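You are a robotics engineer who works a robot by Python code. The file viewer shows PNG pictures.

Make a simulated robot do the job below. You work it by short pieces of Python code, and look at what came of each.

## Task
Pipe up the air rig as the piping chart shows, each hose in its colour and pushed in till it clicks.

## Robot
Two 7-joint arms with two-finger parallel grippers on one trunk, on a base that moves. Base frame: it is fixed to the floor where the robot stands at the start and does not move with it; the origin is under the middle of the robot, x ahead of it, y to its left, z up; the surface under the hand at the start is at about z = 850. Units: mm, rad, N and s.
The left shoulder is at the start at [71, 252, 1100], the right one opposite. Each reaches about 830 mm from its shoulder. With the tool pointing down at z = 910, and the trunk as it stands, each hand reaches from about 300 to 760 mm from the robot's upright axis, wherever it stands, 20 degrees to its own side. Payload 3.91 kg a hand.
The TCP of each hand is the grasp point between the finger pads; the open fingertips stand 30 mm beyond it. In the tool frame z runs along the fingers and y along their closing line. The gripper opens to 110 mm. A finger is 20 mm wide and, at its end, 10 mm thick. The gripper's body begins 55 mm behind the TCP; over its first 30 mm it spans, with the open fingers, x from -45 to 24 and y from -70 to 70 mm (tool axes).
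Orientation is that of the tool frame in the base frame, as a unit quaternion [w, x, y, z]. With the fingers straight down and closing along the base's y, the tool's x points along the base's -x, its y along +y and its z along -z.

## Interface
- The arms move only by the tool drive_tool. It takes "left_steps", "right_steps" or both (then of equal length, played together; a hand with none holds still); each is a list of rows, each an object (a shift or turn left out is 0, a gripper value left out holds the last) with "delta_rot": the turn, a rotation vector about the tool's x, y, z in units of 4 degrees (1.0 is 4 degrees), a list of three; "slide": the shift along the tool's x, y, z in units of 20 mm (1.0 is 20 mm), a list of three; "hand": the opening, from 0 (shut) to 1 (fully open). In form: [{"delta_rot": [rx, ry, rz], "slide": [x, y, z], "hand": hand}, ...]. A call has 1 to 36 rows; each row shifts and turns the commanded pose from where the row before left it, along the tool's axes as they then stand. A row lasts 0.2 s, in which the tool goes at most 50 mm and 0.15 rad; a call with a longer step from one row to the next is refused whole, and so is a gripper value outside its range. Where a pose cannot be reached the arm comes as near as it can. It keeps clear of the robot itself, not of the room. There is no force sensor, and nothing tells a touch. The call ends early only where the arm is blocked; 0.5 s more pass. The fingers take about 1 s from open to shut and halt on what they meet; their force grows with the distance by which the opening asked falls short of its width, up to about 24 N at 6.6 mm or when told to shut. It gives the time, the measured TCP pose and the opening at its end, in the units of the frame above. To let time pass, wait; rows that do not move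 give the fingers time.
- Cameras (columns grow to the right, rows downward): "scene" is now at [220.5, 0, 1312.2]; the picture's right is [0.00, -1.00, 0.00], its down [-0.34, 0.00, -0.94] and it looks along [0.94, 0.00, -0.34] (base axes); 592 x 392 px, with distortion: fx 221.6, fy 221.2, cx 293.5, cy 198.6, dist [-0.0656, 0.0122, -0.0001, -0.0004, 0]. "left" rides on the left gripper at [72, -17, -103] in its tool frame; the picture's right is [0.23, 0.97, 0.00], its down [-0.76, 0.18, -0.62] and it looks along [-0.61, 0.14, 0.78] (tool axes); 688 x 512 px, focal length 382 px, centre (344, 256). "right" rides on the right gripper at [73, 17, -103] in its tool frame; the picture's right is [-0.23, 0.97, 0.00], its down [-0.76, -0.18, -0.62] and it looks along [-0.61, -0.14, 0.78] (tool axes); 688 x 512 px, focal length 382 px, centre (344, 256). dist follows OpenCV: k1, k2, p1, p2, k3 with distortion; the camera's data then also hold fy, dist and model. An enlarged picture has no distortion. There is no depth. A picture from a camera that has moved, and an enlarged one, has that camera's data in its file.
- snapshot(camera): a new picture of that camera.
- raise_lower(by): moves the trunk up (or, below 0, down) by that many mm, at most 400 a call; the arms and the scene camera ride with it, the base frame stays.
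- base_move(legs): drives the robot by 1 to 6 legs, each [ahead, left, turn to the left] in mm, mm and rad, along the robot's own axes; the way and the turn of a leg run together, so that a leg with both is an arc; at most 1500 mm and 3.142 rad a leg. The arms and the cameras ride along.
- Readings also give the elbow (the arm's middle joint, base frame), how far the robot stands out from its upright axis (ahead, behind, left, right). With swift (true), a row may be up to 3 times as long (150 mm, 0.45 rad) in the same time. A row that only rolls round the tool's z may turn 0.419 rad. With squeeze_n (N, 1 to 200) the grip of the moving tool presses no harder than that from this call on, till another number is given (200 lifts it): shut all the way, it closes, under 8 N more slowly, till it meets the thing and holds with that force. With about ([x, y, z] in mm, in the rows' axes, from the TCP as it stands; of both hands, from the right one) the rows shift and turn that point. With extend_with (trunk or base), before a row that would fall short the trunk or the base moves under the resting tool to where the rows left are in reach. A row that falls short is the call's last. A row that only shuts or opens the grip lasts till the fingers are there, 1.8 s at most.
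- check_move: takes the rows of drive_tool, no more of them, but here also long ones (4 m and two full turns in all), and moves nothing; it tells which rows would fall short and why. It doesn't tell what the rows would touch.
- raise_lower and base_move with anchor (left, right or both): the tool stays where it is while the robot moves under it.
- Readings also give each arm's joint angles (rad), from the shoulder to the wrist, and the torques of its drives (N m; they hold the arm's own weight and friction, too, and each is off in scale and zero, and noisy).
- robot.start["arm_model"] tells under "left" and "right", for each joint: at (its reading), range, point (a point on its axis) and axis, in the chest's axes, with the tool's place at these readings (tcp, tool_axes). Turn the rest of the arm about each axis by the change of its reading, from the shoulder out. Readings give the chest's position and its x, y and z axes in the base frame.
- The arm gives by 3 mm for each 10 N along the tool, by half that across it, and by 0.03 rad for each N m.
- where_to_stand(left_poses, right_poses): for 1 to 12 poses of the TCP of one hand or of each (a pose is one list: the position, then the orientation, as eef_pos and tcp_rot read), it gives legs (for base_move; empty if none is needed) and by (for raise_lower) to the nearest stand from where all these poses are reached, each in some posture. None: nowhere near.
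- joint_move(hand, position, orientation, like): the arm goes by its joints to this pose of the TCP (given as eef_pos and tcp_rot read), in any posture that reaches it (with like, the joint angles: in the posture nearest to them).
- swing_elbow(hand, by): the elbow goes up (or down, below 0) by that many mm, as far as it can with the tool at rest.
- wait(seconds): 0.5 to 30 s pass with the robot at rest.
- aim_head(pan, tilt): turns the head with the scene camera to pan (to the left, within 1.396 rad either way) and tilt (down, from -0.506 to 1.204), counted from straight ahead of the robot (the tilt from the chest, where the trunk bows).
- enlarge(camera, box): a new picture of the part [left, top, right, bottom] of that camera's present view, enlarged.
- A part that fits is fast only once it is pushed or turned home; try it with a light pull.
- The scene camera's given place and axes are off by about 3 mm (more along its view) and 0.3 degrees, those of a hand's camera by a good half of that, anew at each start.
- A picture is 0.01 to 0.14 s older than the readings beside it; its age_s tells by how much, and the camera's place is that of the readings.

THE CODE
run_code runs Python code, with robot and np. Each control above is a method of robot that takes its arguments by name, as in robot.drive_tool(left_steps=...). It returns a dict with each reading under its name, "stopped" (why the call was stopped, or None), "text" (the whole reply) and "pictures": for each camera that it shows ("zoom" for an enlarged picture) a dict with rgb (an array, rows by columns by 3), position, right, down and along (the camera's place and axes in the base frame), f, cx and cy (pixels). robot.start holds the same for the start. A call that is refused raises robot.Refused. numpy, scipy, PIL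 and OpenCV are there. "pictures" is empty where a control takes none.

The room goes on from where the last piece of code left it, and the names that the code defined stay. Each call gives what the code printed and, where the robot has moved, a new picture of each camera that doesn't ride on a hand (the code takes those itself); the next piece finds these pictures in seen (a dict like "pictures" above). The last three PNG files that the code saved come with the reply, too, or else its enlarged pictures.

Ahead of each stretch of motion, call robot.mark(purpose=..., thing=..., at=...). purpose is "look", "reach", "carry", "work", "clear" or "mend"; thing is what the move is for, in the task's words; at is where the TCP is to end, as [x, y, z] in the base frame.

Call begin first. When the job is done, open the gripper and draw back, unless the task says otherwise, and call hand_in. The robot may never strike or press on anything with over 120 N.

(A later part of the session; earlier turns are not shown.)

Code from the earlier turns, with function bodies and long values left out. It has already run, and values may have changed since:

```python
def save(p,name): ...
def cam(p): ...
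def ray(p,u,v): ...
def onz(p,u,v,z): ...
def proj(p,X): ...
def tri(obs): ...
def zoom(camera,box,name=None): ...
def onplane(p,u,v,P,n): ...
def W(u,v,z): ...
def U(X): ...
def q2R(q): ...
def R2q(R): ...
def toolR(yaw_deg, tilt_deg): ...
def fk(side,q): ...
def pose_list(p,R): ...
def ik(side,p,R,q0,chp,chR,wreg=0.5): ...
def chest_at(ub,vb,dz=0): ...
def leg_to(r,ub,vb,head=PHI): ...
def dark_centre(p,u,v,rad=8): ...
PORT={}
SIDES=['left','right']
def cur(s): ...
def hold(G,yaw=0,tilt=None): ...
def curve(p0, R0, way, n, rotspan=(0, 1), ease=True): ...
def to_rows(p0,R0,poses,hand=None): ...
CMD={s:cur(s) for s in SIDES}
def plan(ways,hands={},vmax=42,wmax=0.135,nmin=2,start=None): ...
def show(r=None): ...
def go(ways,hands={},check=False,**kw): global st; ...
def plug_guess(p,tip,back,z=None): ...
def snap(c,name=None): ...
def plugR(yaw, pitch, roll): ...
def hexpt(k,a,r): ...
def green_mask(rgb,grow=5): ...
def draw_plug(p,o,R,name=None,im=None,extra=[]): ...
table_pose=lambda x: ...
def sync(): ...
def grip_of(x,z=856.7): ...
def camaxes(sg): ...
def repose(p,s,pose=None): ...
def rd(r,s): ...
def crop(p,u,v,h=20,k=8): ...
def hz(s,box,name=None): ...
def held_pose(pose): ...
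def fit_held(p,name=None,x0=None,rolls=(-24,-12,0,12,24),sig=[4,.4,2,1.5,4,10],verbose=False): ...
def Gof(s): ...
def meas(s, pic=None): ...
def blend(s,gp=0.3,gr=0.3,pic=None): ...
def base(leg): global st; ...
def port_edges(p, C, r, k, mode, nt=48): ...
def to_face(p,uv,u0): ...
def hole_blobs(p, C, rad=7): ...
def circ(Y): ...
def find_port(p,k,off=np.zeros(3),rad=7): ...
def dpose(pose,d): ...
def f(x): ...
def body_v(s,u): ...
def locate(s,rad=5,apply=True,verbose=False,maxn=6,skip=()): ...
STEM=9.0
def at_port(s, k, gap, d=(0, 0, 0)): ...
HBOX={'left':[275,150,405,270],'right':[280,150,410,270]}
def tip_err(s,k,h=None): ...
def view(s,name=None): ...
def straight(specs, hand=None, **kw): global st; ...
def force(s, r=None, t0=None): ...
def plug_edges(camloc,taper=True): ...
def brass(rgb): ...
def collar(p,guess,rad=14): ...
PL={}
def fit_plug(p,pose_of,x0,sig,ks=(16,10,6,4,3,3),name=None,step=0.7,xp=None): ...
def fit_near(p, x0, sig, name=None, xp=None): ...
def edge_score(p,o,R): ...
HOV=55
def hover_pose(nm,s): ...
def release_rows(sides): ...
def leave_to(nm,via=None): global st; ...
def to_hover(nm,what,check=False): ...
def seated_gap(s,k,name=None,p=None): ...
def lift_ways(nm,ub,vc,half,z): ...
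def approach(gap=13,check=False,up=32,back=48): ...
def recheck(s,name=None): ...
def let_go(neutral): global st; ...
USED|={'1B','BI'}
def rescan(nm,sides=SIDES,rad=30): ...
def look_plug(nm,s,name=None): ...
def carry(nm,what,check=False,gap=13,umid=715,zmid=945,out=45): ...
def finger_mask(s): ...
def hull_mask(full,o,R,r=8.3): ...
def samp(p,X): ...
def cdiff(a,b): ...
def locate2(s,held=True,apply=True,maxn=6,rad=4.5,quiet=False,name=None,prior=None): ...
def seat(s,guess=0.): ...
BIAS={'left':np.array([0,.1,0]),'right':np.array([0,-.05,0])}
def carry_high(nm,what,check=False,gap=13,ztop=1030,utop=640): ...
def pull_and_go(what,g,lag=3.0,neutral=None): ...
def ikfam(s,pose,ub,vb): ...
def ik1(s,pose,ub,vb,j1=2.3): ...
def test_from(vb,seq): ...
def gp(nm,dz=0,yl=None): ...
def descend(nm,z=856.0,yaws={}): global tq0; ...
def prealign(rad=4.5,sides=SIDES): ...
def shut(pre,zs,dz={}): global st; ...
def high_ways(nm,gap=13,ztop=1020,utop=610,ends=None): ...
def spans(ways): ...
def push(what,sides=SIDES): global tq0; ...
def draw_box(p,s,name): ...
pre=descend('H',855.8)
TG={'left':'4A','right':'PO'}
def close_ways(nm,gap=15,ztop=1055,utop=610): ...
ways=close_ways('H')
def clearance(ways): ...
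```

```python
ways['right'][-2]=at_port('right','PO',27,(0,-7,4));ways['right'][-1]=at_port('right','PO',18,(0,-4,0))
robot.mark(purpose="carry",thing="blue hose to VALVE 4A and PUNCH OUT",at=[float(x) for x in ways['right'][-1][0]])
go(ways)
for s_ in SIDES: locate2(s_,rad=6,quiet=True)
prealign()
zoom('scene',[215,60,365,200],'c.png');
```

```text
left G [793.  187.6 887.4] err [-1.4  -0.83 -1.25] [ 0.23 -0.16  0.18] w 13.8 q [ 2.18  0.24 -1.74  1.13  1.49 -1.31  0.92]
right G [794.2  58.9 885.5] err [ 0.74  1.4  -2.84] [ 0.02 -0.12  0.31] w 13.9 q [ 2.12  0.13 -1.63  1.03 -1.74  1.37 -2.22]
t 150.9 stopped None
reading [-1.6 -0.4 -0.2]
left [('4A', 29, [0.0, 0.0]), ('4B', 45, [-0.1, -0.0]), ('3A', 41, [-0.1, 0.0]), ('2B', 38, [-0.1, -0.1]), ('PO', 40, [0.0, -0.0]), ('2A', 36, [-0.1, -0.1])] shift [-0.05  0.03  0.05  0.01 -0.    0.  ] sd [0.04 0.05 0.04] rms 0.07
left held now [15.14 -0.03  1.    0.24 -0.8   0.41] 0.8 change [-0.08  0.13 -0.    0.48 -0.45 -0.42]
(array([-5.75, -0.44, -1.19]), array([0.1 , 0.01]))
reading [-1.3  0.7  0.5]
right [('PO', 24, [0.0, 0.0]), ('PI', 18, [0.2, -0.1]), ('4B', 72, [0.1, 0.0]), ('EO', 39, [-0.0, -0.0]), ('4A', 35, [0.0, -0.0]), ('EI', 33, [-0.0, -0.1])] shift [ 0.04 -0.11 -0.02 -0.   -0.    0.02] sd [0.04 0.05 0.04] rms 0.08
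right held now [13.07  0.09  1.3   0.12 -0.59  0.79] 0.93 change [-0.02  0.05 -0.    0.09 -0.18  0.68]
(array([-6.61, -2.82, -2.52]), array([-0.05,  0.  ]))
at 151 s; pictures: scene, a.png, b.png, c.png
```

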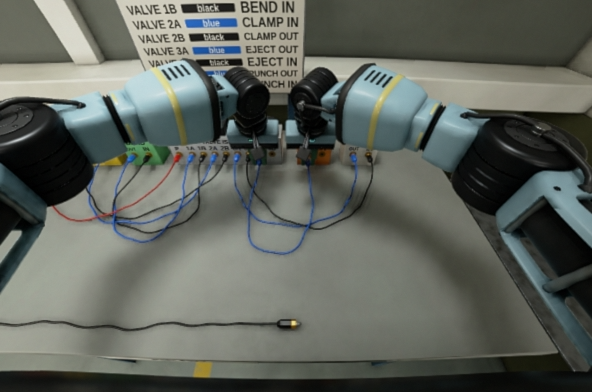

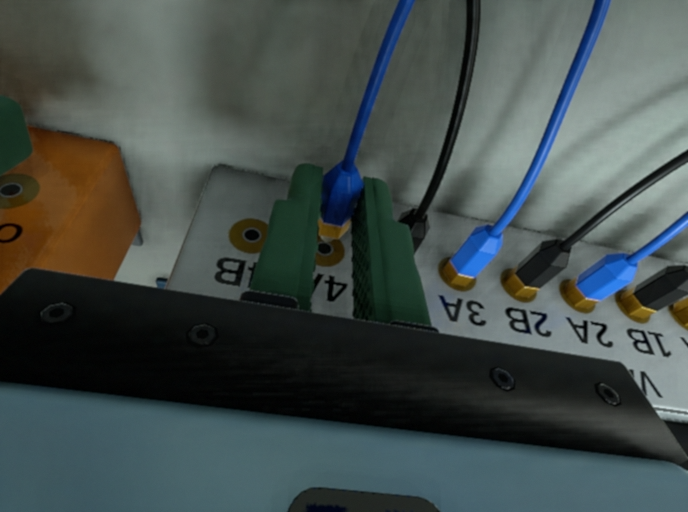

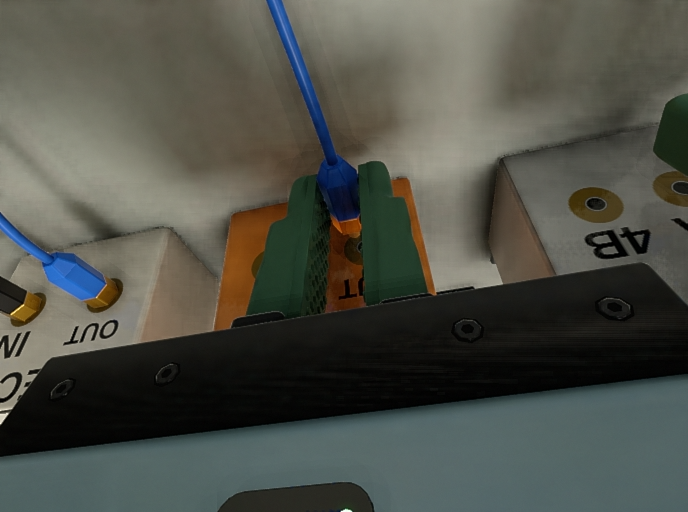

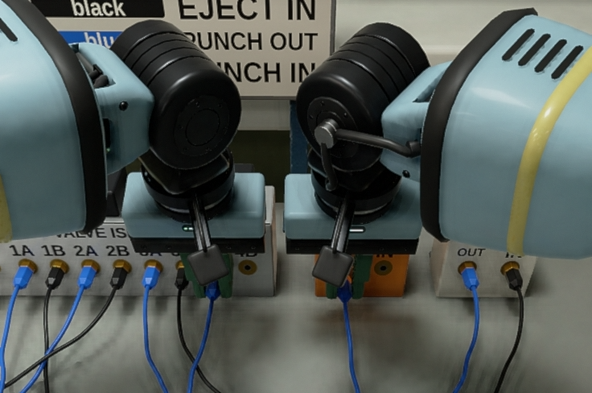

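```python
robot.mark(purpose="work",thing="push blue hose into VALVE 4A and PUNCH OUT",at=[float(x) for x in at_port('right','PO',0)[0]])
straight({'left':[at_port('left','4A',x,BIAS['left']+[0,0,-.3]) for x in (13.3,12)],'right':[at_port('right','PO',x,BIAS['right']+[0,-.2,-.6]) for x in (13.8,12)]})
for s_ in SIDES: locate2(s_);print(tip_err(s_,TG[s_]))
if max(np.abs(tip_err(s,TG[s])[0][1:]).max() for s in SIDES)<1.5:
    g=push('push blue hose into VALVE 4A and PUNCH OUT')
```

```text
left G [795.8 190.1 888.9] err [-1.49  1.65  0.55] [ 0.09 -0.06  0.28] w 13.8 q [ 2.18  0.24 -1.74  1.12  1.49 -1.31  0.91]
right G [796.8  60.6 889.1] err [-2.71 -0.7   1.36] [ 0.02 -0.12  0.31] w 13.9 q [ 2.12  0.12 -1.62  1.01 -1.74  1.37 -2.23]
t 151.6 stopped None
left [('4A', 25, [-0.6, 0.0]), ('4B', 49, [-0.4, 0.0]), ('3A', 26, [-1.0, -0.3]), ('2B', 35, [-1.2, -0.4]), ('PO', 34, [-0.1, 0.3]), ('2A', 35, [-1.4, -0.5])] shift [-0.75  0.49  0.66  0.22 -0.01  0.07] sd [0.04 0.05 0.04] rms 0.07
(array([-3.75,  0.62,  0.36]), array([0.07, 0.01]))
right [('PO', 22, [1.5, 1.1]), ('PI', 26, [2.4, 1.0]), ('4B', 72, [0.0, 1.2]), ('4A', 34, [-0.4, 1.2]), ('EO', 42, [3.2, 0.8]), ('EI', 41, [4.0, 0.8])] shift [-2.   -1.15  0.54 -0.1  -0.01 -0.03] sd [0.04 0.05 0.04] rms 0.08
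(array([-5.  , -1.41, -0.06]), array([-0.03,  0.01]))
left G [810.4 189.2 888.4] err [-8.89  0.8  -0.05] [ 0.1   1.1  -0.16] w 13.8 q [ 2.17  0.18 -1.74  0.96  1.54 -1.31  0.8 ]
right G [812.1  61.5 889.4] err [-9.25 -0.05  1.26] [0.12 1.3  0.7 ] w 13.9 q [ 2.1   0.04 -1.61  0.82 -1.7   1.38 -2.35]
t 153.9 stopped None
   left collar gap 0.24 off [ 0.03 -0.47] force [21.7 -3.7  0.9]
   right collar gap -0.4 off [-0.34  0.06] force [19.4  3.3  2.5]
left held now [15.15  0.22  1.    0.77 -0.71  1.55] 0.82 change [-0.07  0.38 -0.    1.   -0.36  0.72]
right held now [12.91 -0.07  1.3  -0.52 -0.76  0.12] 0.78 change [-0.19 -0.11 -0.   -0.55 -0.34  0.01]
at 154 s; pictures: scene, a.png, b.png
```

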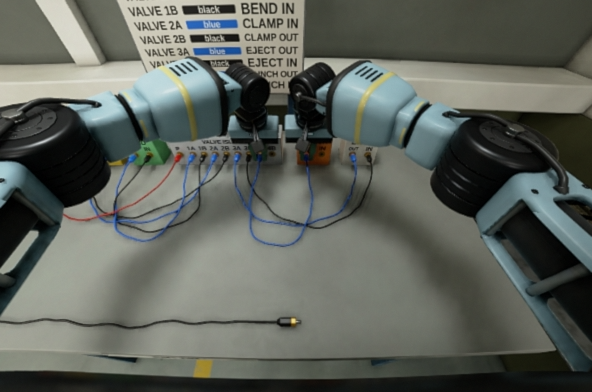

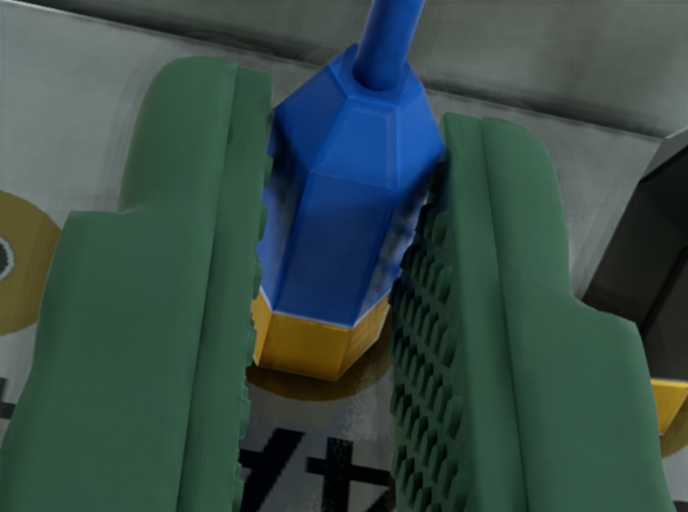

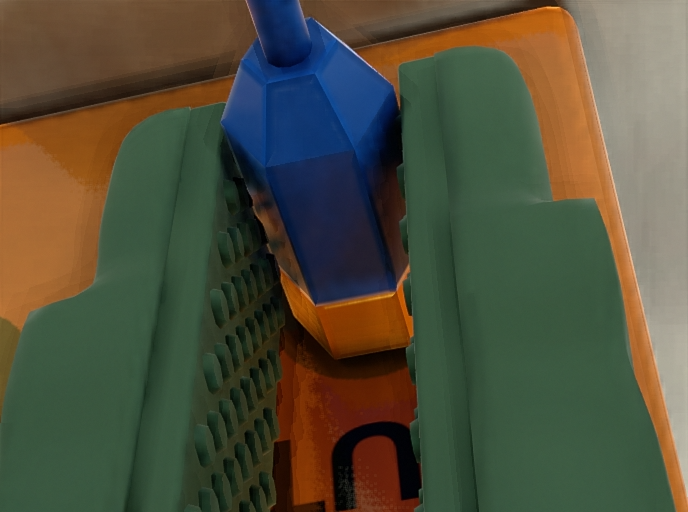

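```python
for s_,fn in [('left','a.png'),('right','b.png')]:
    keep=CMD[s_];CMD[s_]=at_port(s_,TG[s_],0);locate2(s_,rad=6);locate2(s_);print(tip_err(s_,TG[s_]));seated_gap(s_,TG[s_],fn);CMD[s_]=keep
```

```text
left [('4B', 51, [0.1, 0.1]), ('PO', 16, [4.0, -2.2])] shift [-0.22  0.94 -0.49 -3.17 -0.   -2.29] sd [0.72 0.13 0.61] rms 0.11
left [('4B', 43, [-0.1, -0.1]), ('3A', 18, [-0.0, -2.8]), ('2B', 21, [-1.0, -3.8]), ('2A', 24, [-2.4, -4.8]), ('PO', 16, [0.0, -0.1])] shift [-1.01 -0.13  1.97  1.89 -0.    0.47] sd [0.08 0.1  0.08] rms 0.51
(array([7.75, 0.06, 1.49]), array([-1.82, -0.  ]))
left 4A gap -0.47 [ 1.08 -0.    1.37  0.    0.88] 0.64
right [('PI', 52, [-0.3, -0.6]), ('4B', 72, [-0.3, -0.1]), ('4A', 14, [-3.2, -5.2])] shift [ 0.4  -0.74  0.05  0.86  0.    1.1 ] sd [0.11 0.18 0.11] rms 1.15
right [('PI', 46, [0.0, 0.0]), ('4B', 65, [0.2, 0.1]), ('4A', 17, [-2.2, -4.9]), ('EO', 34, [1.1, -0.4])] shift [-0.37  0.38  0.4  -0.41  0.   -0.39] sd [0.05 0.08 0.06] rms 1.17
(array([ 9.03, -0.1 ,  0.46]), array([ 0.71, -0.  ]))
right PO gap -0.35 [-0.43 -0.    0.14 -0.43  0.6 ] 0.8
at 154 s; pictures: a.png, b.png
```

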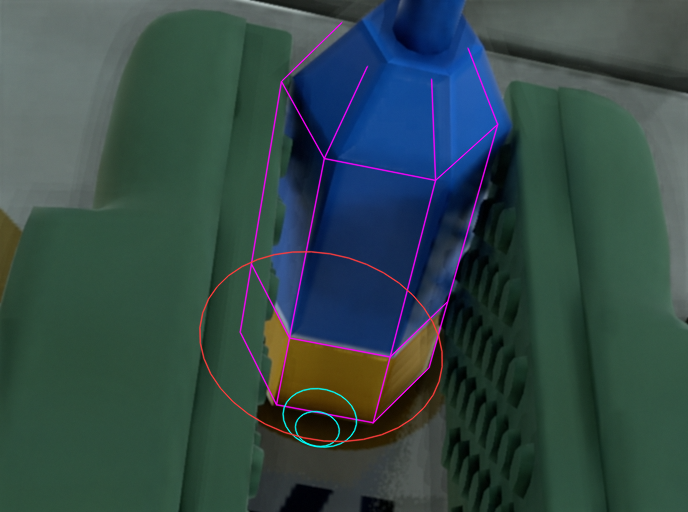

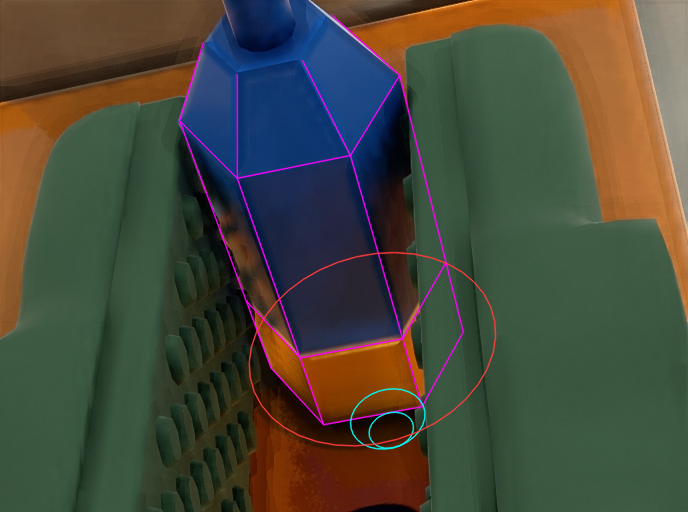

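```python
_loc2=locate2
def locate2(s,**kw):
    global PORT
    o='right' if s=='left' else 'left';Go=Gof(o);allp=PORT
    PORT={k:v for k,v in allp.items() if k==TG[s] or not (Go[0]>770 and abs(v[1]-Go[1])<25)}
    try: return _loc2(s,**kw)
    finally: PORT=allp
def seat(s,guess=-.3,verbose=False):
    keep=CMD[s];CMD[s]=at_port(s,TG[s],guess);d=locate2(s,quiet=not verbose,rad=2.7)
    e=tip_err(s,TG[s])[0];CMD[s]=keep
    print('  ',s,'collar gap',None if d is None else round(STEM-e[0],2),'off',e[1:],'along the ray',round(STEM-e[0]-1.07*e[2],2),'force',force(s));return STEM-e[0]
g={s:seat(s,verbose=True) for s in SIDES}
```

```text
left [('4A', 17, [0.2, 0.1]), ('4B', 51, [0.1, 0.3])] shift [ 0.26 -0.08 -0.33  0.21  0.   -0.22] sd [0.36 0.09 0.26] rms 0.05
   left collar gap -0.56 off [-0.18 -0.33] along the ray -0.21 force [21.7 -3.7  0.9]
right [('PI', 54, [-0.2, -0.3]), ('4B', 71, [-0.5, 0.2])] shift [-0.19  0.12  0.33 -0.02  0.    0.19] sd [0.08 0.13 0.08] rms 0.07
   right collar gap -0.11 off [0.19 0.33] along the ray -0.46 force [19.4  3.3  2.5]
at 154 s; pictures: 1209_zoom.png, 1210_zoom.png, 1211_zoom.png
```

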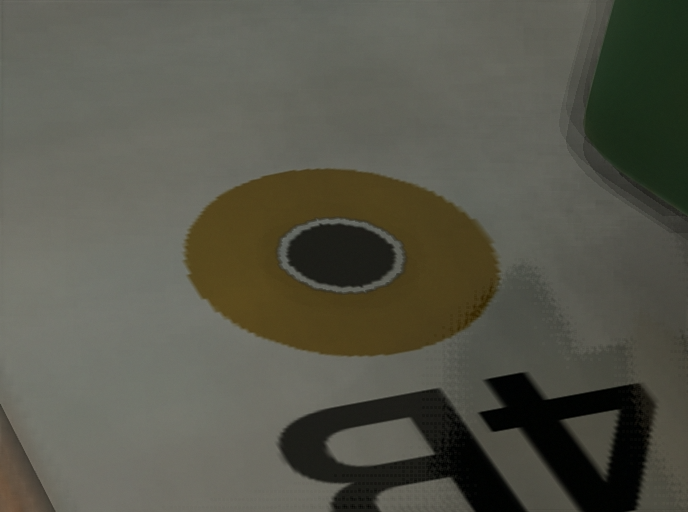

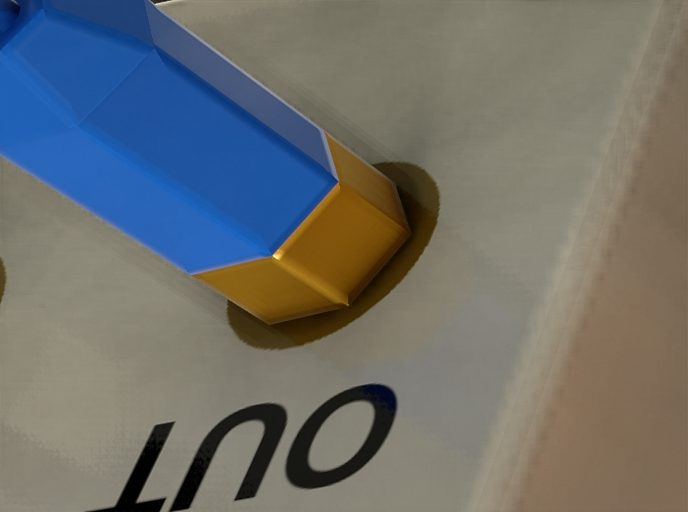

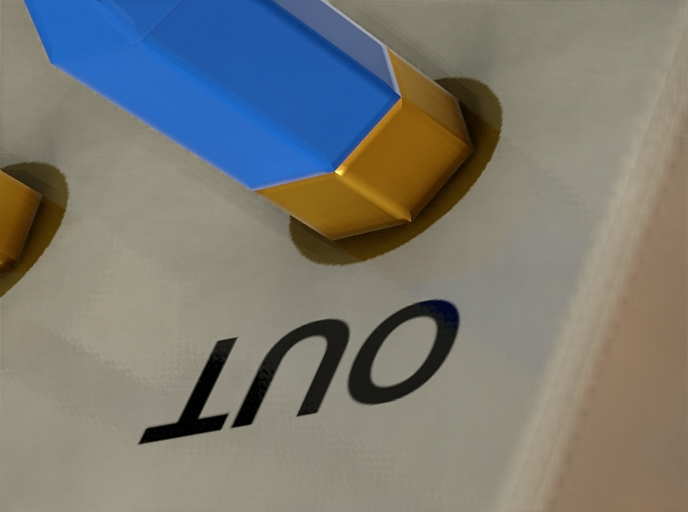

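```python
def pull_and_go(what,g,lag=2.8):
    robot.mark(purpose="work",thing="light pull on "+what,at=[float(x) for x in at_port('right',TG['right'],2)[0]])
    straight({s:[at_port(s,TG[s],x,BIAS[s]) for x in (-6,g[s]-.5,g[s]+lag)] for s in SIDES})
    g2={s:seat(s) for s in SIDES}
    if max(g2[s]-g[s] for s in SIDES)>0.35:
        print('moved under the pull?');[hz(s,HBOX[s],fn) for s,fn in [('left','a.png'),('right','b.png')]];return False
    let_go(g);USED.update(TG.values())
    for s,fn in [('left','a.png'),('right','b.png')]:
        locate2(s,held=False,rad=3.5);seated_gap(s,TG[s],fn)
    return True
ok=pull_and_go("the blue hose's plugs",g,lag=2.6)
```

```text
left G [810.4 189.2 888.1] err [ 3.08  0.96 -0.55] [-0.3  -0.12 -0.23] w 13.8 q [ 2.17  0.21 -1.74  1.04  1.52 -1.29  0.85]
right G [811.4  61.8 888.3] err [ 2.26  0.05 -0.04] [ 0.6  -0.39  0.62] w 13.9 q [ 2.11  0.08 -1.62  0.92 -1.73  1.35 -2.29]
t 154.9 stopped None
   left collar gap -1.03 off [-0.18 -0.83] along the ray -0.14 force [-0.4  0.5 -1.5]
   right collar gap -0.33 off [0.08 0.03] along the ray -0.36 force [-7.3 -1.1  3.1]
left G [802.6 188.4 913.5] err [ 0.69  0.32 -1.15] [-0.42 -0.13 -0.25] w 21.7 q [ 2.21  0.23 -1.72  1.08  1.53 -1.34  0.87]
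right G [803.4  62.7 914.9] err [-0.08  0.94  0.56] [0.53 0.06 0.61] w 21.8 q [ 2.15  0.1  -1.6   0.96 -1.71  1.4  -2.28]
t 156.5 stopped None
left [('4A', 33, [0.2, -0.3]), ('4B', 37, [-0.2, -0.4]), ('3A', 15, [1.5, -0.4]), ('2A', 16, [3.0, -0.5]), ('1B', 14, [3.9, -0.5])] shift [ 1.66  0.14 -1.26 -0.25 -0.   -0.33] sd [0.14 0.07 0.14] rms 0.06
left 4A gap -0.1 [-0.    0.    0.08 -0.13  0.93] 0.79
right [('PO', 32, [-0.6, 0.6]), ('PI', 45, [-0.6, 0.5]), ('4B', 72, [-1.0, 0.6]), ('EO', 22, [-1.9, 0.7]), ('EI', 18, [-2.7, 0.6])] shift [-0.03  0.13 -0.54  0.48 -0.    0.47] sd [0.05 0.06 0.05] rms 0.08
right PO gap -0.2 [ 0.03  0.    0.36 -0.19  0.38] 0.92
at 157 s; pictures: scene, a.png, b.png
```

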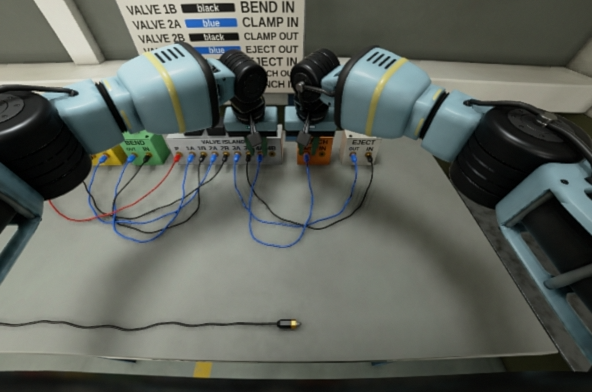

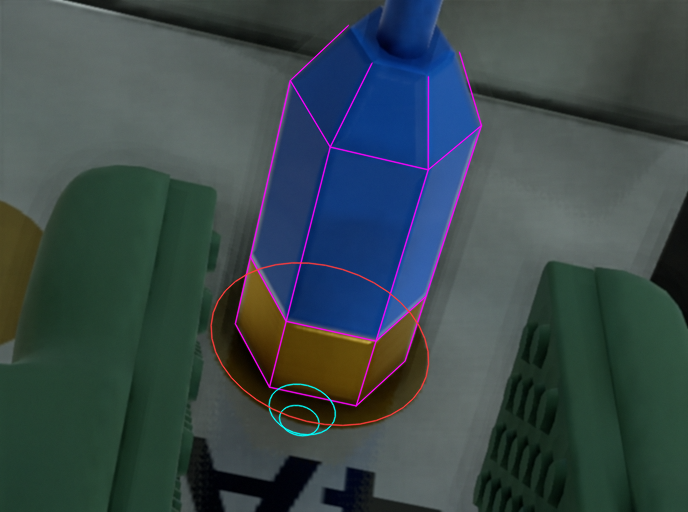

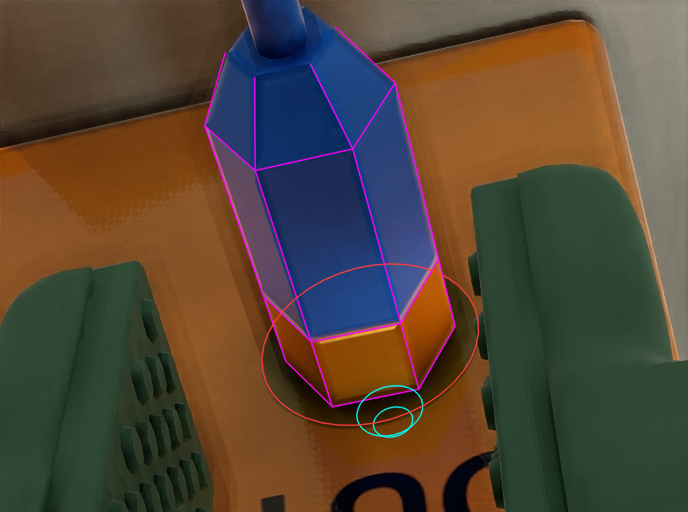

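```python
rescan('I',['right']);PL['I','right'][:2]+=[2,-3];PL['I','left'][:2]+=[-1.3,-.5]
ways={}
for s in SIDES:
    G0=Gof(s);G1=grip_of(PL['I',s],856+HOV);m=G0+(G1-G0)*[.4,.3 if s=='left' else -.1,0];m[2]=940
    ways[s]=[hold(m,PL['I',s][3]*.15),hover_pose('I',s)]
clearance(ways);go(ways,check=True)
```

```text
I right [406.2  96.4 856.5 -89.4] was [410.3  92.5 856.5 -89. ] 0.91
clearance [25, 39, 55, 73, 93, 115, 134, 148, 149, 153, 160, 170, 183, 200, 220, 241, 263, 284, 305, 322]
20 rows: every row is in reach
at 157 s; pictures: scene, c.png
```

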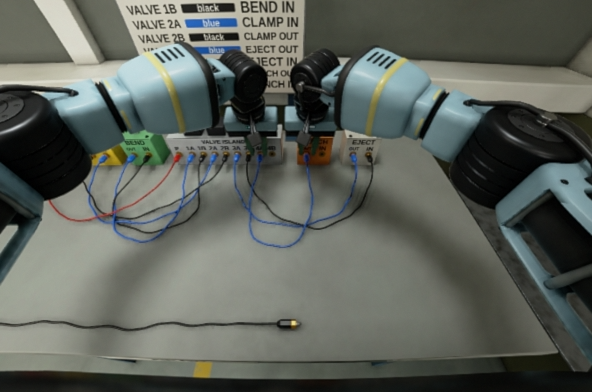

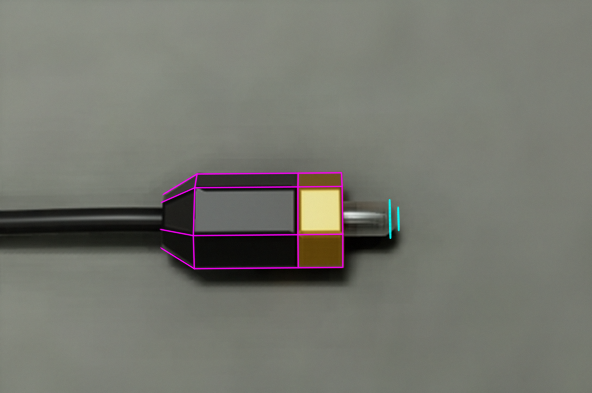

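```python
robot.mark(purpose="reach",thing="last black hose, both plugs",at=[float(x) for x in hold(grip_of(PL['I','right']),PL['I','right'][3])[0]])
go(ways)
for s_,fn in [('left','a.png'),('right','b.png')]:
    print(blend(s_,.55,.2));look_plug('I',s_,fn)
```

```text
left G [399.4 695.4 913.4] err [-2.49 -2.27  2.41] [ 0.11 -0.19  0.34] w 21.7 q [ 2.33  1.95 -1.64  2.15  1.32 -1.8   1.74]
right G [407.5 107.7 913.5] err [-0.77 -0.04  2.51] [-0.29 -0.29  0.15] w 21.8 q [ 2.34 -0.   -1.64  2.05 -1.28  1.64  0.44]
t 161.1 stopped None
(array([-2.4, -1.7,  2.2]), array([ 0.02, -0.12,  0.34]))
I left [400.66 710.57 856.5   86.49  -0.01 -11.36] was [401.6 712.2 856.5  90.7] 0.9
(array([-0.5, -0.2,  2.5]), array([-0.29, -0.26,  0.14]))
I right [408.2   93.43 856.5  -89.23  -0.01   2.18] was [408.2  93.4 856.5 -89.4] 0.85
at 161 s; pictures: scene, a.png, b.png
```

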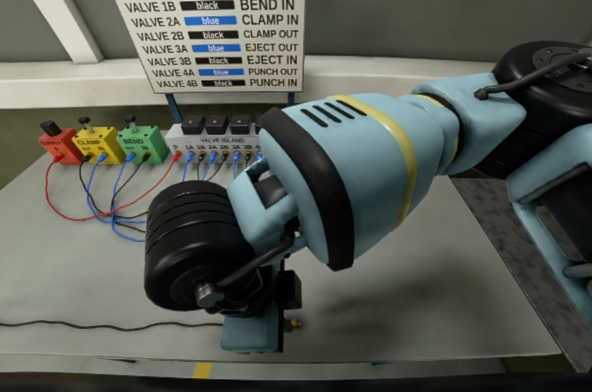

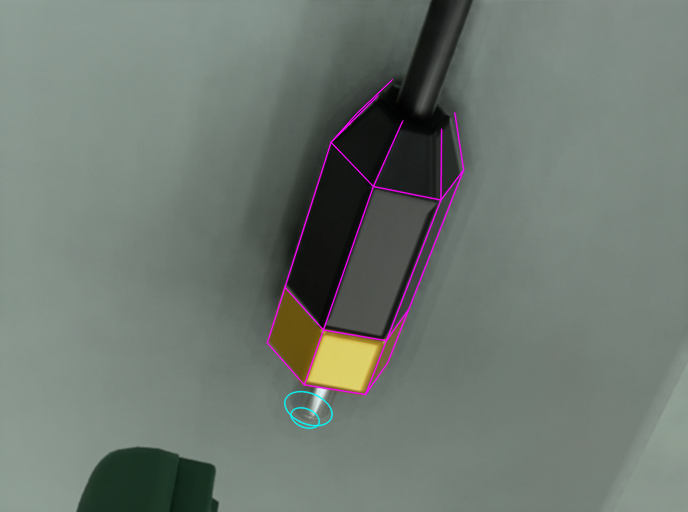

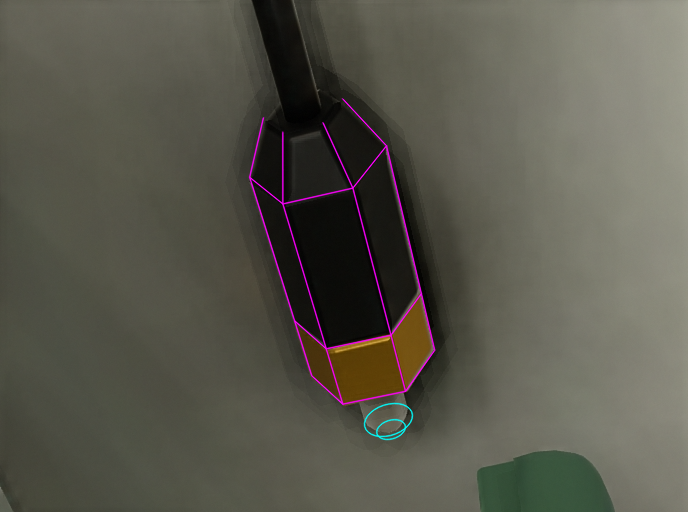

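```python
for s_ in SIDES: CMD[s_]=(CMD[s_][0]+[0,0,.6],CMD[s_][1]);look_plug('I',s_)
pre=descend('I',855.9)
```

```text
I left [400.59 711.01 856.5   86.57  -0.01 -10.73] was [400.7 710.6 856.5  86.5] 0.94
I right [408.15  92.98 856.5  -89.22  -0.01   1.19] was [408.2  93.4 856.5 -89.2] 0.88
left G [397.5 697.1 857.5] err [-2.14  0.51  1.61] [ 0.07  0.15 -0.06] w 21.7 q [ 2.23  1.97 -1.78  2.16  1.22 -1.58  1.71]
right G [408.3 107.1 855.4] err [ 0.32 -0.41 -0.49] [ 0.01 -0.08  0.01] w 21.8 q [ 2.23 -0.02 -1.78  2.05 -1.42  1.56  0.45]
t 162.5 stopped None
left plug in grip frame [16.01  0.3  -0.35  0.7  -0.14 -8.47] 0.8 reading z 857.5 force [-0.2 -0.5  0.8]
right plug in grip frame [14.3  -0.45  2.25 -0.11 -0.14 -1.83] 0.92 reading z 855.9 force [-0.7 -0.4 -1.4]
at 163 s; pictures: scene, a.png, b.png
```

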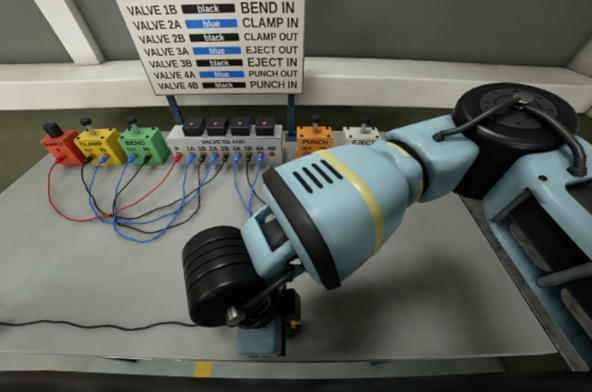

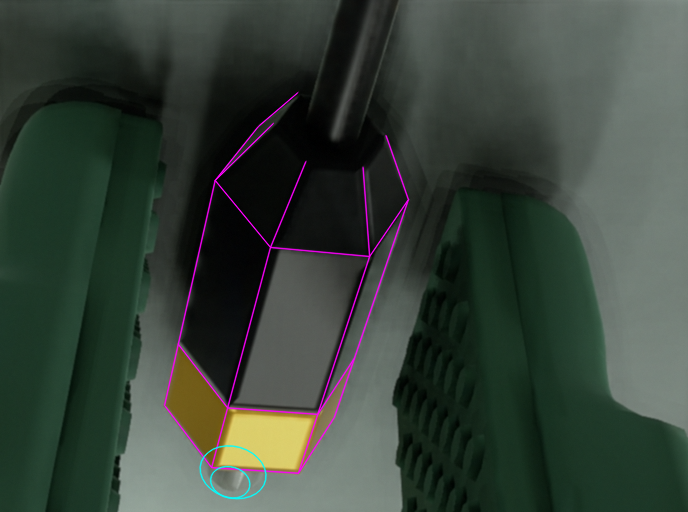

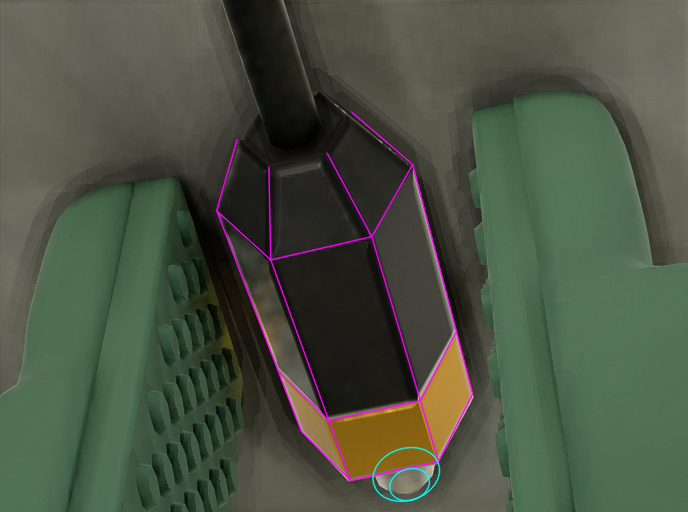

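```python
shut(pre,{'left':0.4,'right':1.4})
TG={'left':'4B','right':'PI'}
ways=close_ways('I',gap=16,utop=600);spans(ways);clearance(ways);go(ways,check=True)
```

```text
left G [397.5 697.1 857.5] err [-2.14  0.51  1.61] [ 0.07  0.15 -0.06] w 14.3 q [ 2.23  1.97 -1.78  2.15  1.22 -1.58  1.71]
right G [408.2 107.  855.4] err [ 0.22 -0.44 -0.49] [ 0.01 -0.08  0.01] w 13.9 q [ 2.23 -0.02 -1.78  2.05 -1.42  1.56  0.45]
t 163.1 stopped None
left held [15.14 -0.06  0.4   0.35 -0.54 -8.31] 0.96 free z -0.2
right held [15.32 -0.14  1.4  -0.13 -0.22  1.17] 0.84 free z 1.1
span [555, 544, 531, 517, 501, 485, 468, 450, 431, 411, 391, 370, 349, 325, 301, 280, 261, 243, 225, 207, 190, 175, 162, 151, 143, 138]
z [881, 894, 908, 922, 936, 951, 968, 985, 1002, 1019, 1035, 1049, 1061, 1071, 1077, 1080, 1078, 1065, 1047, 1025, 1002, 981, 962, 940, 923, 914] [881, 894, 908, 923, 938, 956, 975, 995, 1015, 1034, 1052, 1066, 1075, 1080, 1078, 1068, 1053, 1035, 1015, 995, 977, 962, 944, 929, 919, 914]
clearance [303, 286, 269, 253, 237, 222, 209, 197, 187, 180, 174, 169, 165, 157, 150, 138, 120, 102, 87, 73, 61, 50, 39, 30, 24]
25 rows: every row is in reach
at 163 s; pictures: scene, a.png, b.png
```

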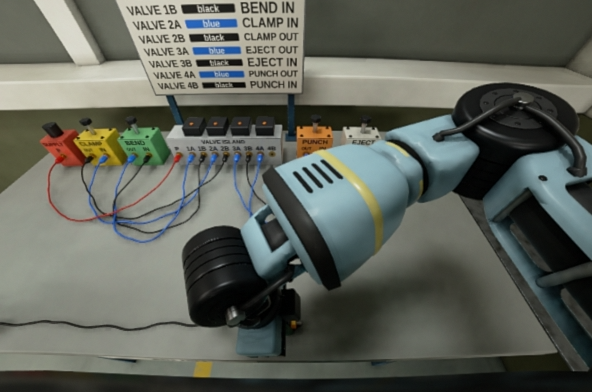

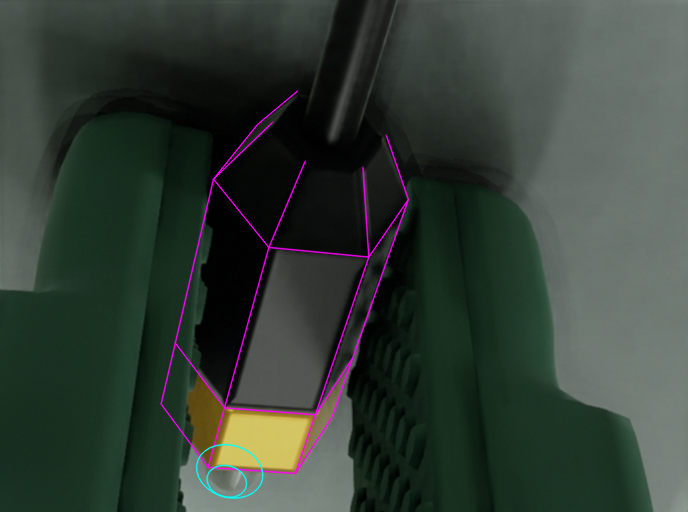

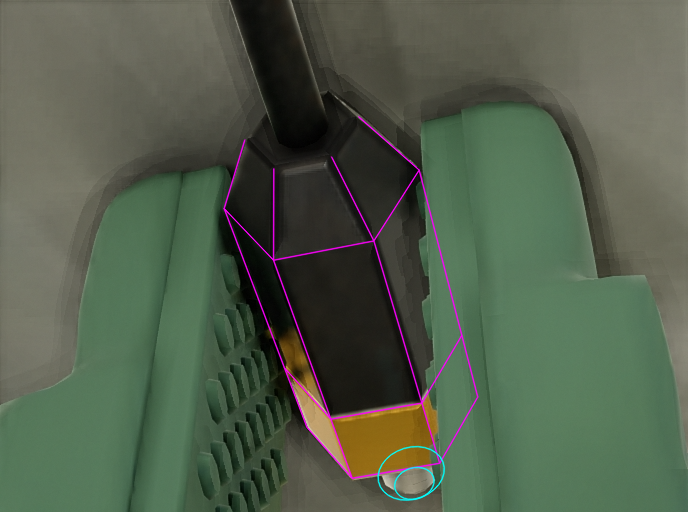

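```python
for s in SIDES: ways[s][-1]=at_port(s,TG[s],15.5,(0,0,1.5))
robot.mark(purpose="carry",thing="black hose to VALVE 4B and PUNCH IN",at=[float(x) for x in ways['right'][-1][0]])
go(ways)
for s_ in SIDES: blend(s_,.5,.1);locate2(s_,rad=4.5,quiet=True)
prealign(3)
```

```text
left G [794.  156.  890.4] err [ 0.08 -0.48 -0.28] [ 0.2  -0.22  0.3 ] w 14.3 q [ 2.11  0.17 -1.62  1.08  1.39 -1.37  0.93]
right G [793.5  17.6 890.4] err [-0.19  0.03  0.7 ] [-0.13  0.    0.02] w 13.9 q [ 2.1   0.24 -1.61  1.13 -1.75  1.38 -2.23]
t 168.6 stopped None
reading [-0.5 -0.2  1. ]
left [('4B', 28, [0.1, -0.0]), ('3B', 37, [-0.0, -0.0]), ('PO', 37, [0.0, -0.0]), ('3A', 38, [-0.0, -0.0]), ('2B', 38, [-0.0, -0.0]), ('2A', 30, [0.0, -0.0])] shift [-0.02 -0.02  0.03  0.01 -0.    0.01] sd [0.06 0.05 0.05] rms 0.06
left held now [15.01 -0.01  0.4   0.61 -0.93 -6.69] 0.85 change [-0.13  0.05 -0.    0.25 -0.39  1.62]
(array([-7.27,  0.04,  0.72]), array([0.02, 0.02]))
reading [-0.8  0.4  0.8]
right [('PI', 25, [0.1, 0.0]), ('PO', 39, [-0.1, 0.0]), ('EO', 37, [-0.1, 0.0]), ('EI', 39, [0.0, 0.0])] shift [-0.05  0.02  0.03  0.01 -0.    0.01] sd [0.15 0.07 0.11] rms 0.08
right held now [15.28 -0.27  1.4  -0.44 -0.21  1.03] 0.98 change [-0.04 -0.13 -0.   -0.31  0.01 -0.14]
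(array([-6.73, -0.18,  1.02]), array([-0.14,  0.  ]))
at 169 s; pictures: scene, a.png, b.png
```

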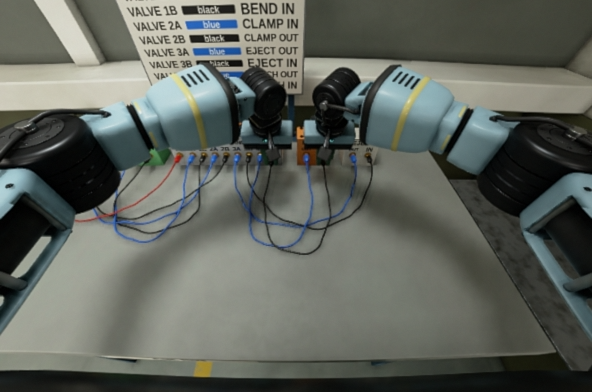

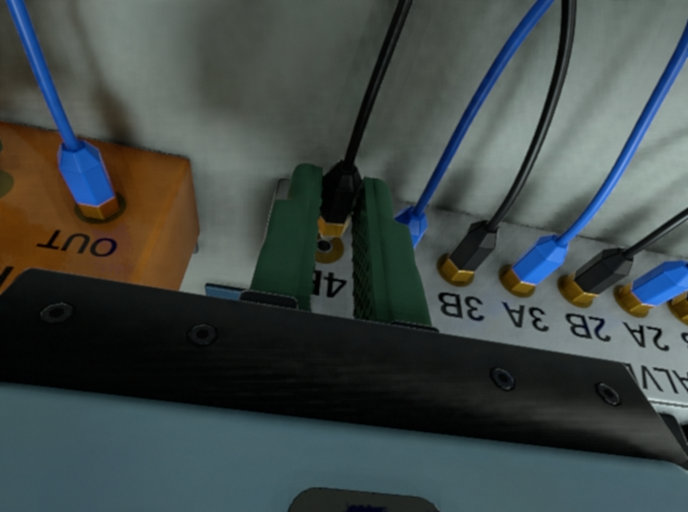

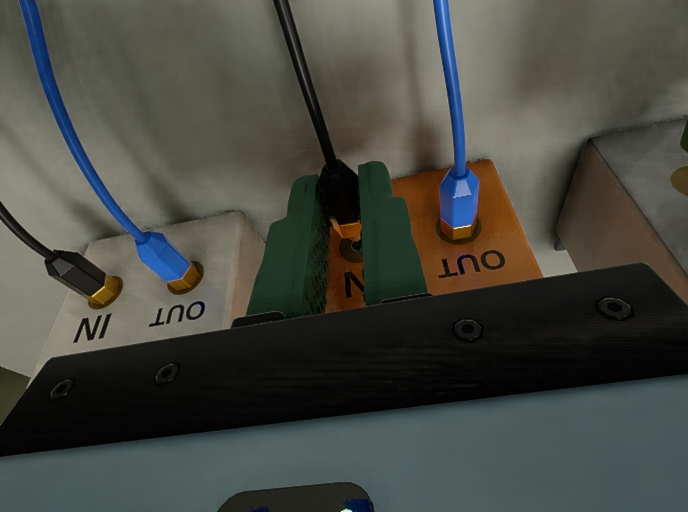

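```python
g=push('push black hose into VALVE 4B and PUNCH IN')
```

```text
left G [809.8 157.5 889.8] err [-9.51  0.91  0.82] [0.13 1.29 0.2 ] w 14.3 q [ 2.09  0.09 -1.6   0.87  1.42 -1.38  0.8 ]
right G [809.7  17.8 889.2] err [-9.53  0.3   1.1 ] [-0.25  0.92  0.02] w 13.9 q [ 2.09  0.17 -1.6   0.95 -1.73  1.38 -2.34]
t 170.9 stopped None
   left collar gap -0.35 off [ 0.17 -0.15] along the ray -0.19 force [23.  -2.8 -0.2]
   right collar gap -0.86 off [-0.17 -0.36] along the ray -0.47 force [16.4  2.  -0.2]
left held now [15.    0.05  0.4   0.6  -0.78 -7.78] 0.9 change [-0.15  0.11 -0.    0.24 -0.24  0.54]
right held now [15.23 -0.06  1.4  -0.16 -0.3   2.24] 0.75 change [-0.09  0.08 -0.   -0.04 -0.08  1.07]
at 171 s; pictures: scene, a.png, b.png
```

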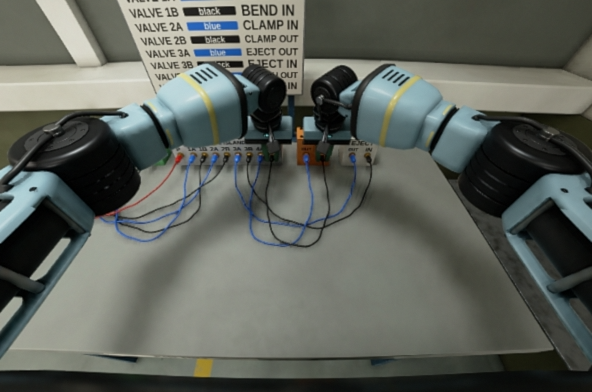

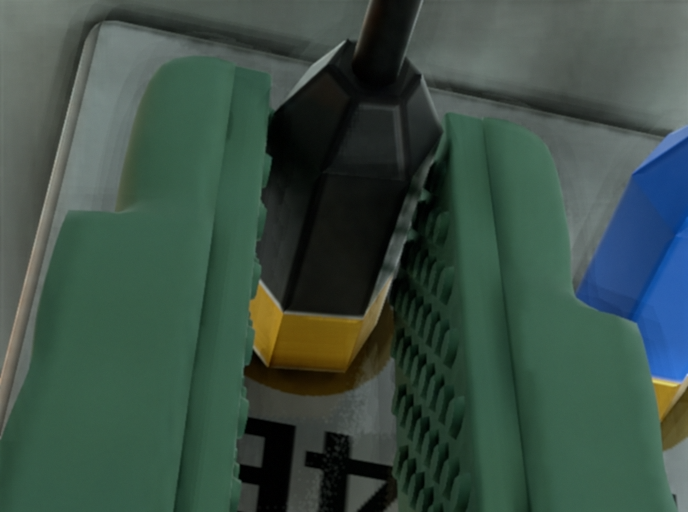

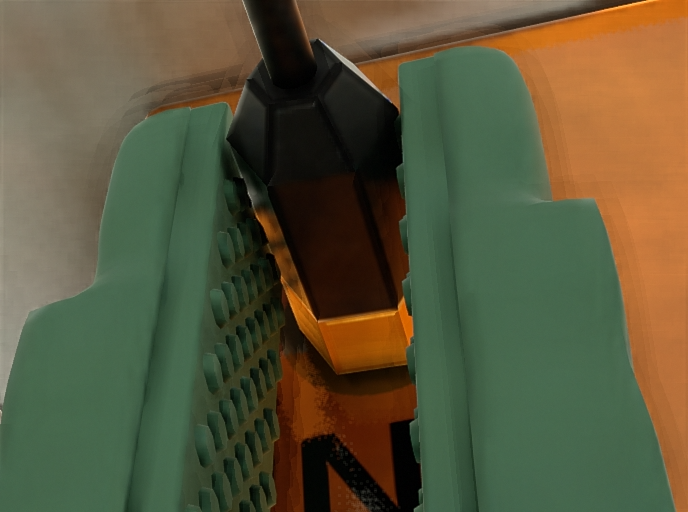

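```python
ok=pull_and_go("the last black hose's plugs",g,lag=2.7)
if ok:
    for k in ['3B','3A','2B','2A']: seated_gap('left',k)
    for k in ['PO','EO','EI']: seated_gap('right',k)
```

```text
left G [808.8 157.3 889.2] err [1.76 0.99 0.02] [-0.25 -0.16  0.12] w 14.3 q [ 2.1   0.13 -1.6   0.98  1.39 -1.36  0.86]
right G [809.8  17.8 888.9] err [2.33 0.17 0.6 ] [ 0.13 -0.19  0.05] w 13.9 q [ 2.1   0.2  -1.6   1.03 -1.75  1.37 -2.29]
t 171.8 stopped None
   left collar gap -0.15 off [ 0.23 -0.33] along the ray 0.2 force [-3.8  2.7 -0.2]
   right collar gap -0.94 off [-0.15 -0.65] along the ray -0.24 force [-4.5 -0.8 -0.2]
left G [803.2 158.7 913.6] err [ 1.39  2.4  -1.58] [-0.25 -0.16  0.12] w 22.2 q [ 2.15  0.15 -1.61  1.02  1.43 -1.39  0.88]
right G [802.9  18.6 913. ] err [ 0.77  0.89 -1.3 ] [-0.01 -0.09  0.15] w 22.0 q [ 2.14  0.22 -1.59  1.06 -1.73  1.41 -2.28]
t 173.3 stopped None
left [('4B', 23, [-1.4, 0.7]), ('3B', 39, [-1.2, 0.9]), ('PO', 24, [-1.5, 0.5]), ('3A', 42, [-1.0, 1.0]), ('2B', 40, [-0.8, 1.1]), ('2A', 35, [-0.4, 1.3])] shift [ 0.37  1.68 -1.08 -0.32 -0.   -0.17] sd [0.06 0.06 0.06] rms 0.06
left 4B gap 0.43 [ 0.24  0.   -0.37 -0.39 -8.27] 0.92
right [('PO', 18, [1.5, -1.0]), ('EO', 18, [0.3, -0.9]), ('EI', 20, [0.1, -0.8])] shift [ 1.3  -0.9  -0.38 -0.13 -0.   -0.2 ] sd [0.16 0.14 0.16] rms 0.04
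right PI gap -0.26 [ 0.18 -0.    0.65 -0.23  3.35] 0.77
left 3B gap 0.35 [ 0.03 -0.    0.82 -0.24 -7.  ] 0.89
left 3A gap 0.15 [ 0.12 -0.    1.17 -0.98  3.66] 0.92
left 2B gap 0.23 [-0.09 -0.01  0.64 -0.68  2.03] 0.91
left 2A gap 0.13 [ 0.12 -0.01  0.94 -1.15  3.13] 0.86
right PO gap -0.11 [-0.    0.    0.23 -0.48  0.97] 0.89
right EO gap 0.02 [-0.13  0.   -0.6  -1.86 -3.2 ] 0.99
right EI gap -0.09 [ 0.07 -0.01  0.08 -0.52 -2.13] 0.73
at 173 s; pictures: scene, a.png, b.png
```

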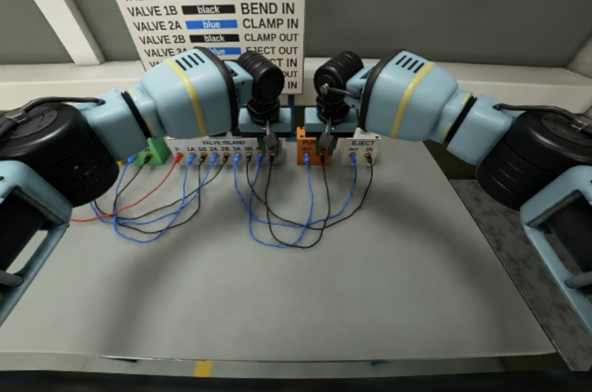

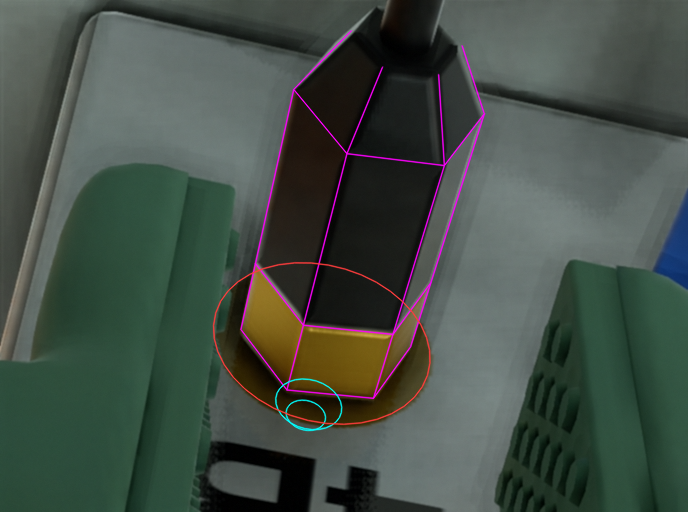

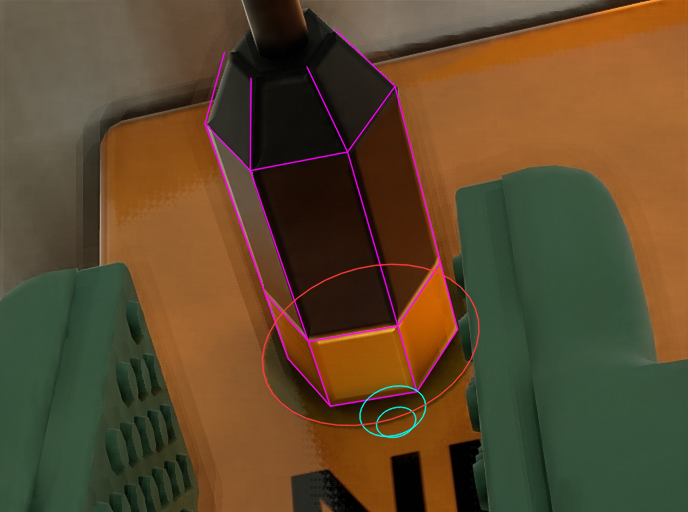

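```python
ways={'left':[hold([770,190,965],0),hold([620,400,1090],0,5)],'right':[hold([770,-15,965],0),hold([620,-200,1090],0,5)]}
n=len(plan(ways)['left_steps']);hs=[None]*(n//2)+[1.0]*(n-n//2)
rows=plan(ways);
for s in SIDES:
    for r_,h in zip(rows[s+'_steps'],hs):
        if h is not None: r_['hand']=h
print(robot.check_move(**rows)['text'])
robot.mark(purpose="clear",thing="hands clear of the piped rig",at=[float(x) for x in ways['right'][-1][0]])
st=robot.drive_tool(**rows)
for s in SIDES: CMD[s]=ways[s][-1]
show()
save(snap('left'),'a.png');zoom('scene',[160,110,400,270],'b.png');save(snap('right'),'c.png')
```

```text
every row is in reach
left G [ 619.2  398.2 1092.2] err [-0.8  -1.82  2.2 ] [ 0.11 -0.07  0.17] w 109.7 q [ 2.51  0.92 -1.51  1.72  1.83 -1.86  0.85]
right G [ 619.5 -201.3 1089.7] err [-0.54 -1.42 -0.3 ] [ 0.23 -0.17  0.52] w 110.1 q [ 2.48  0.93 -1.48  1.73 -1.33  1.87 -2.3 ]
t 176.1 stopped None
at 176 s; pictures: scene, a.png, b.png, c.png
```

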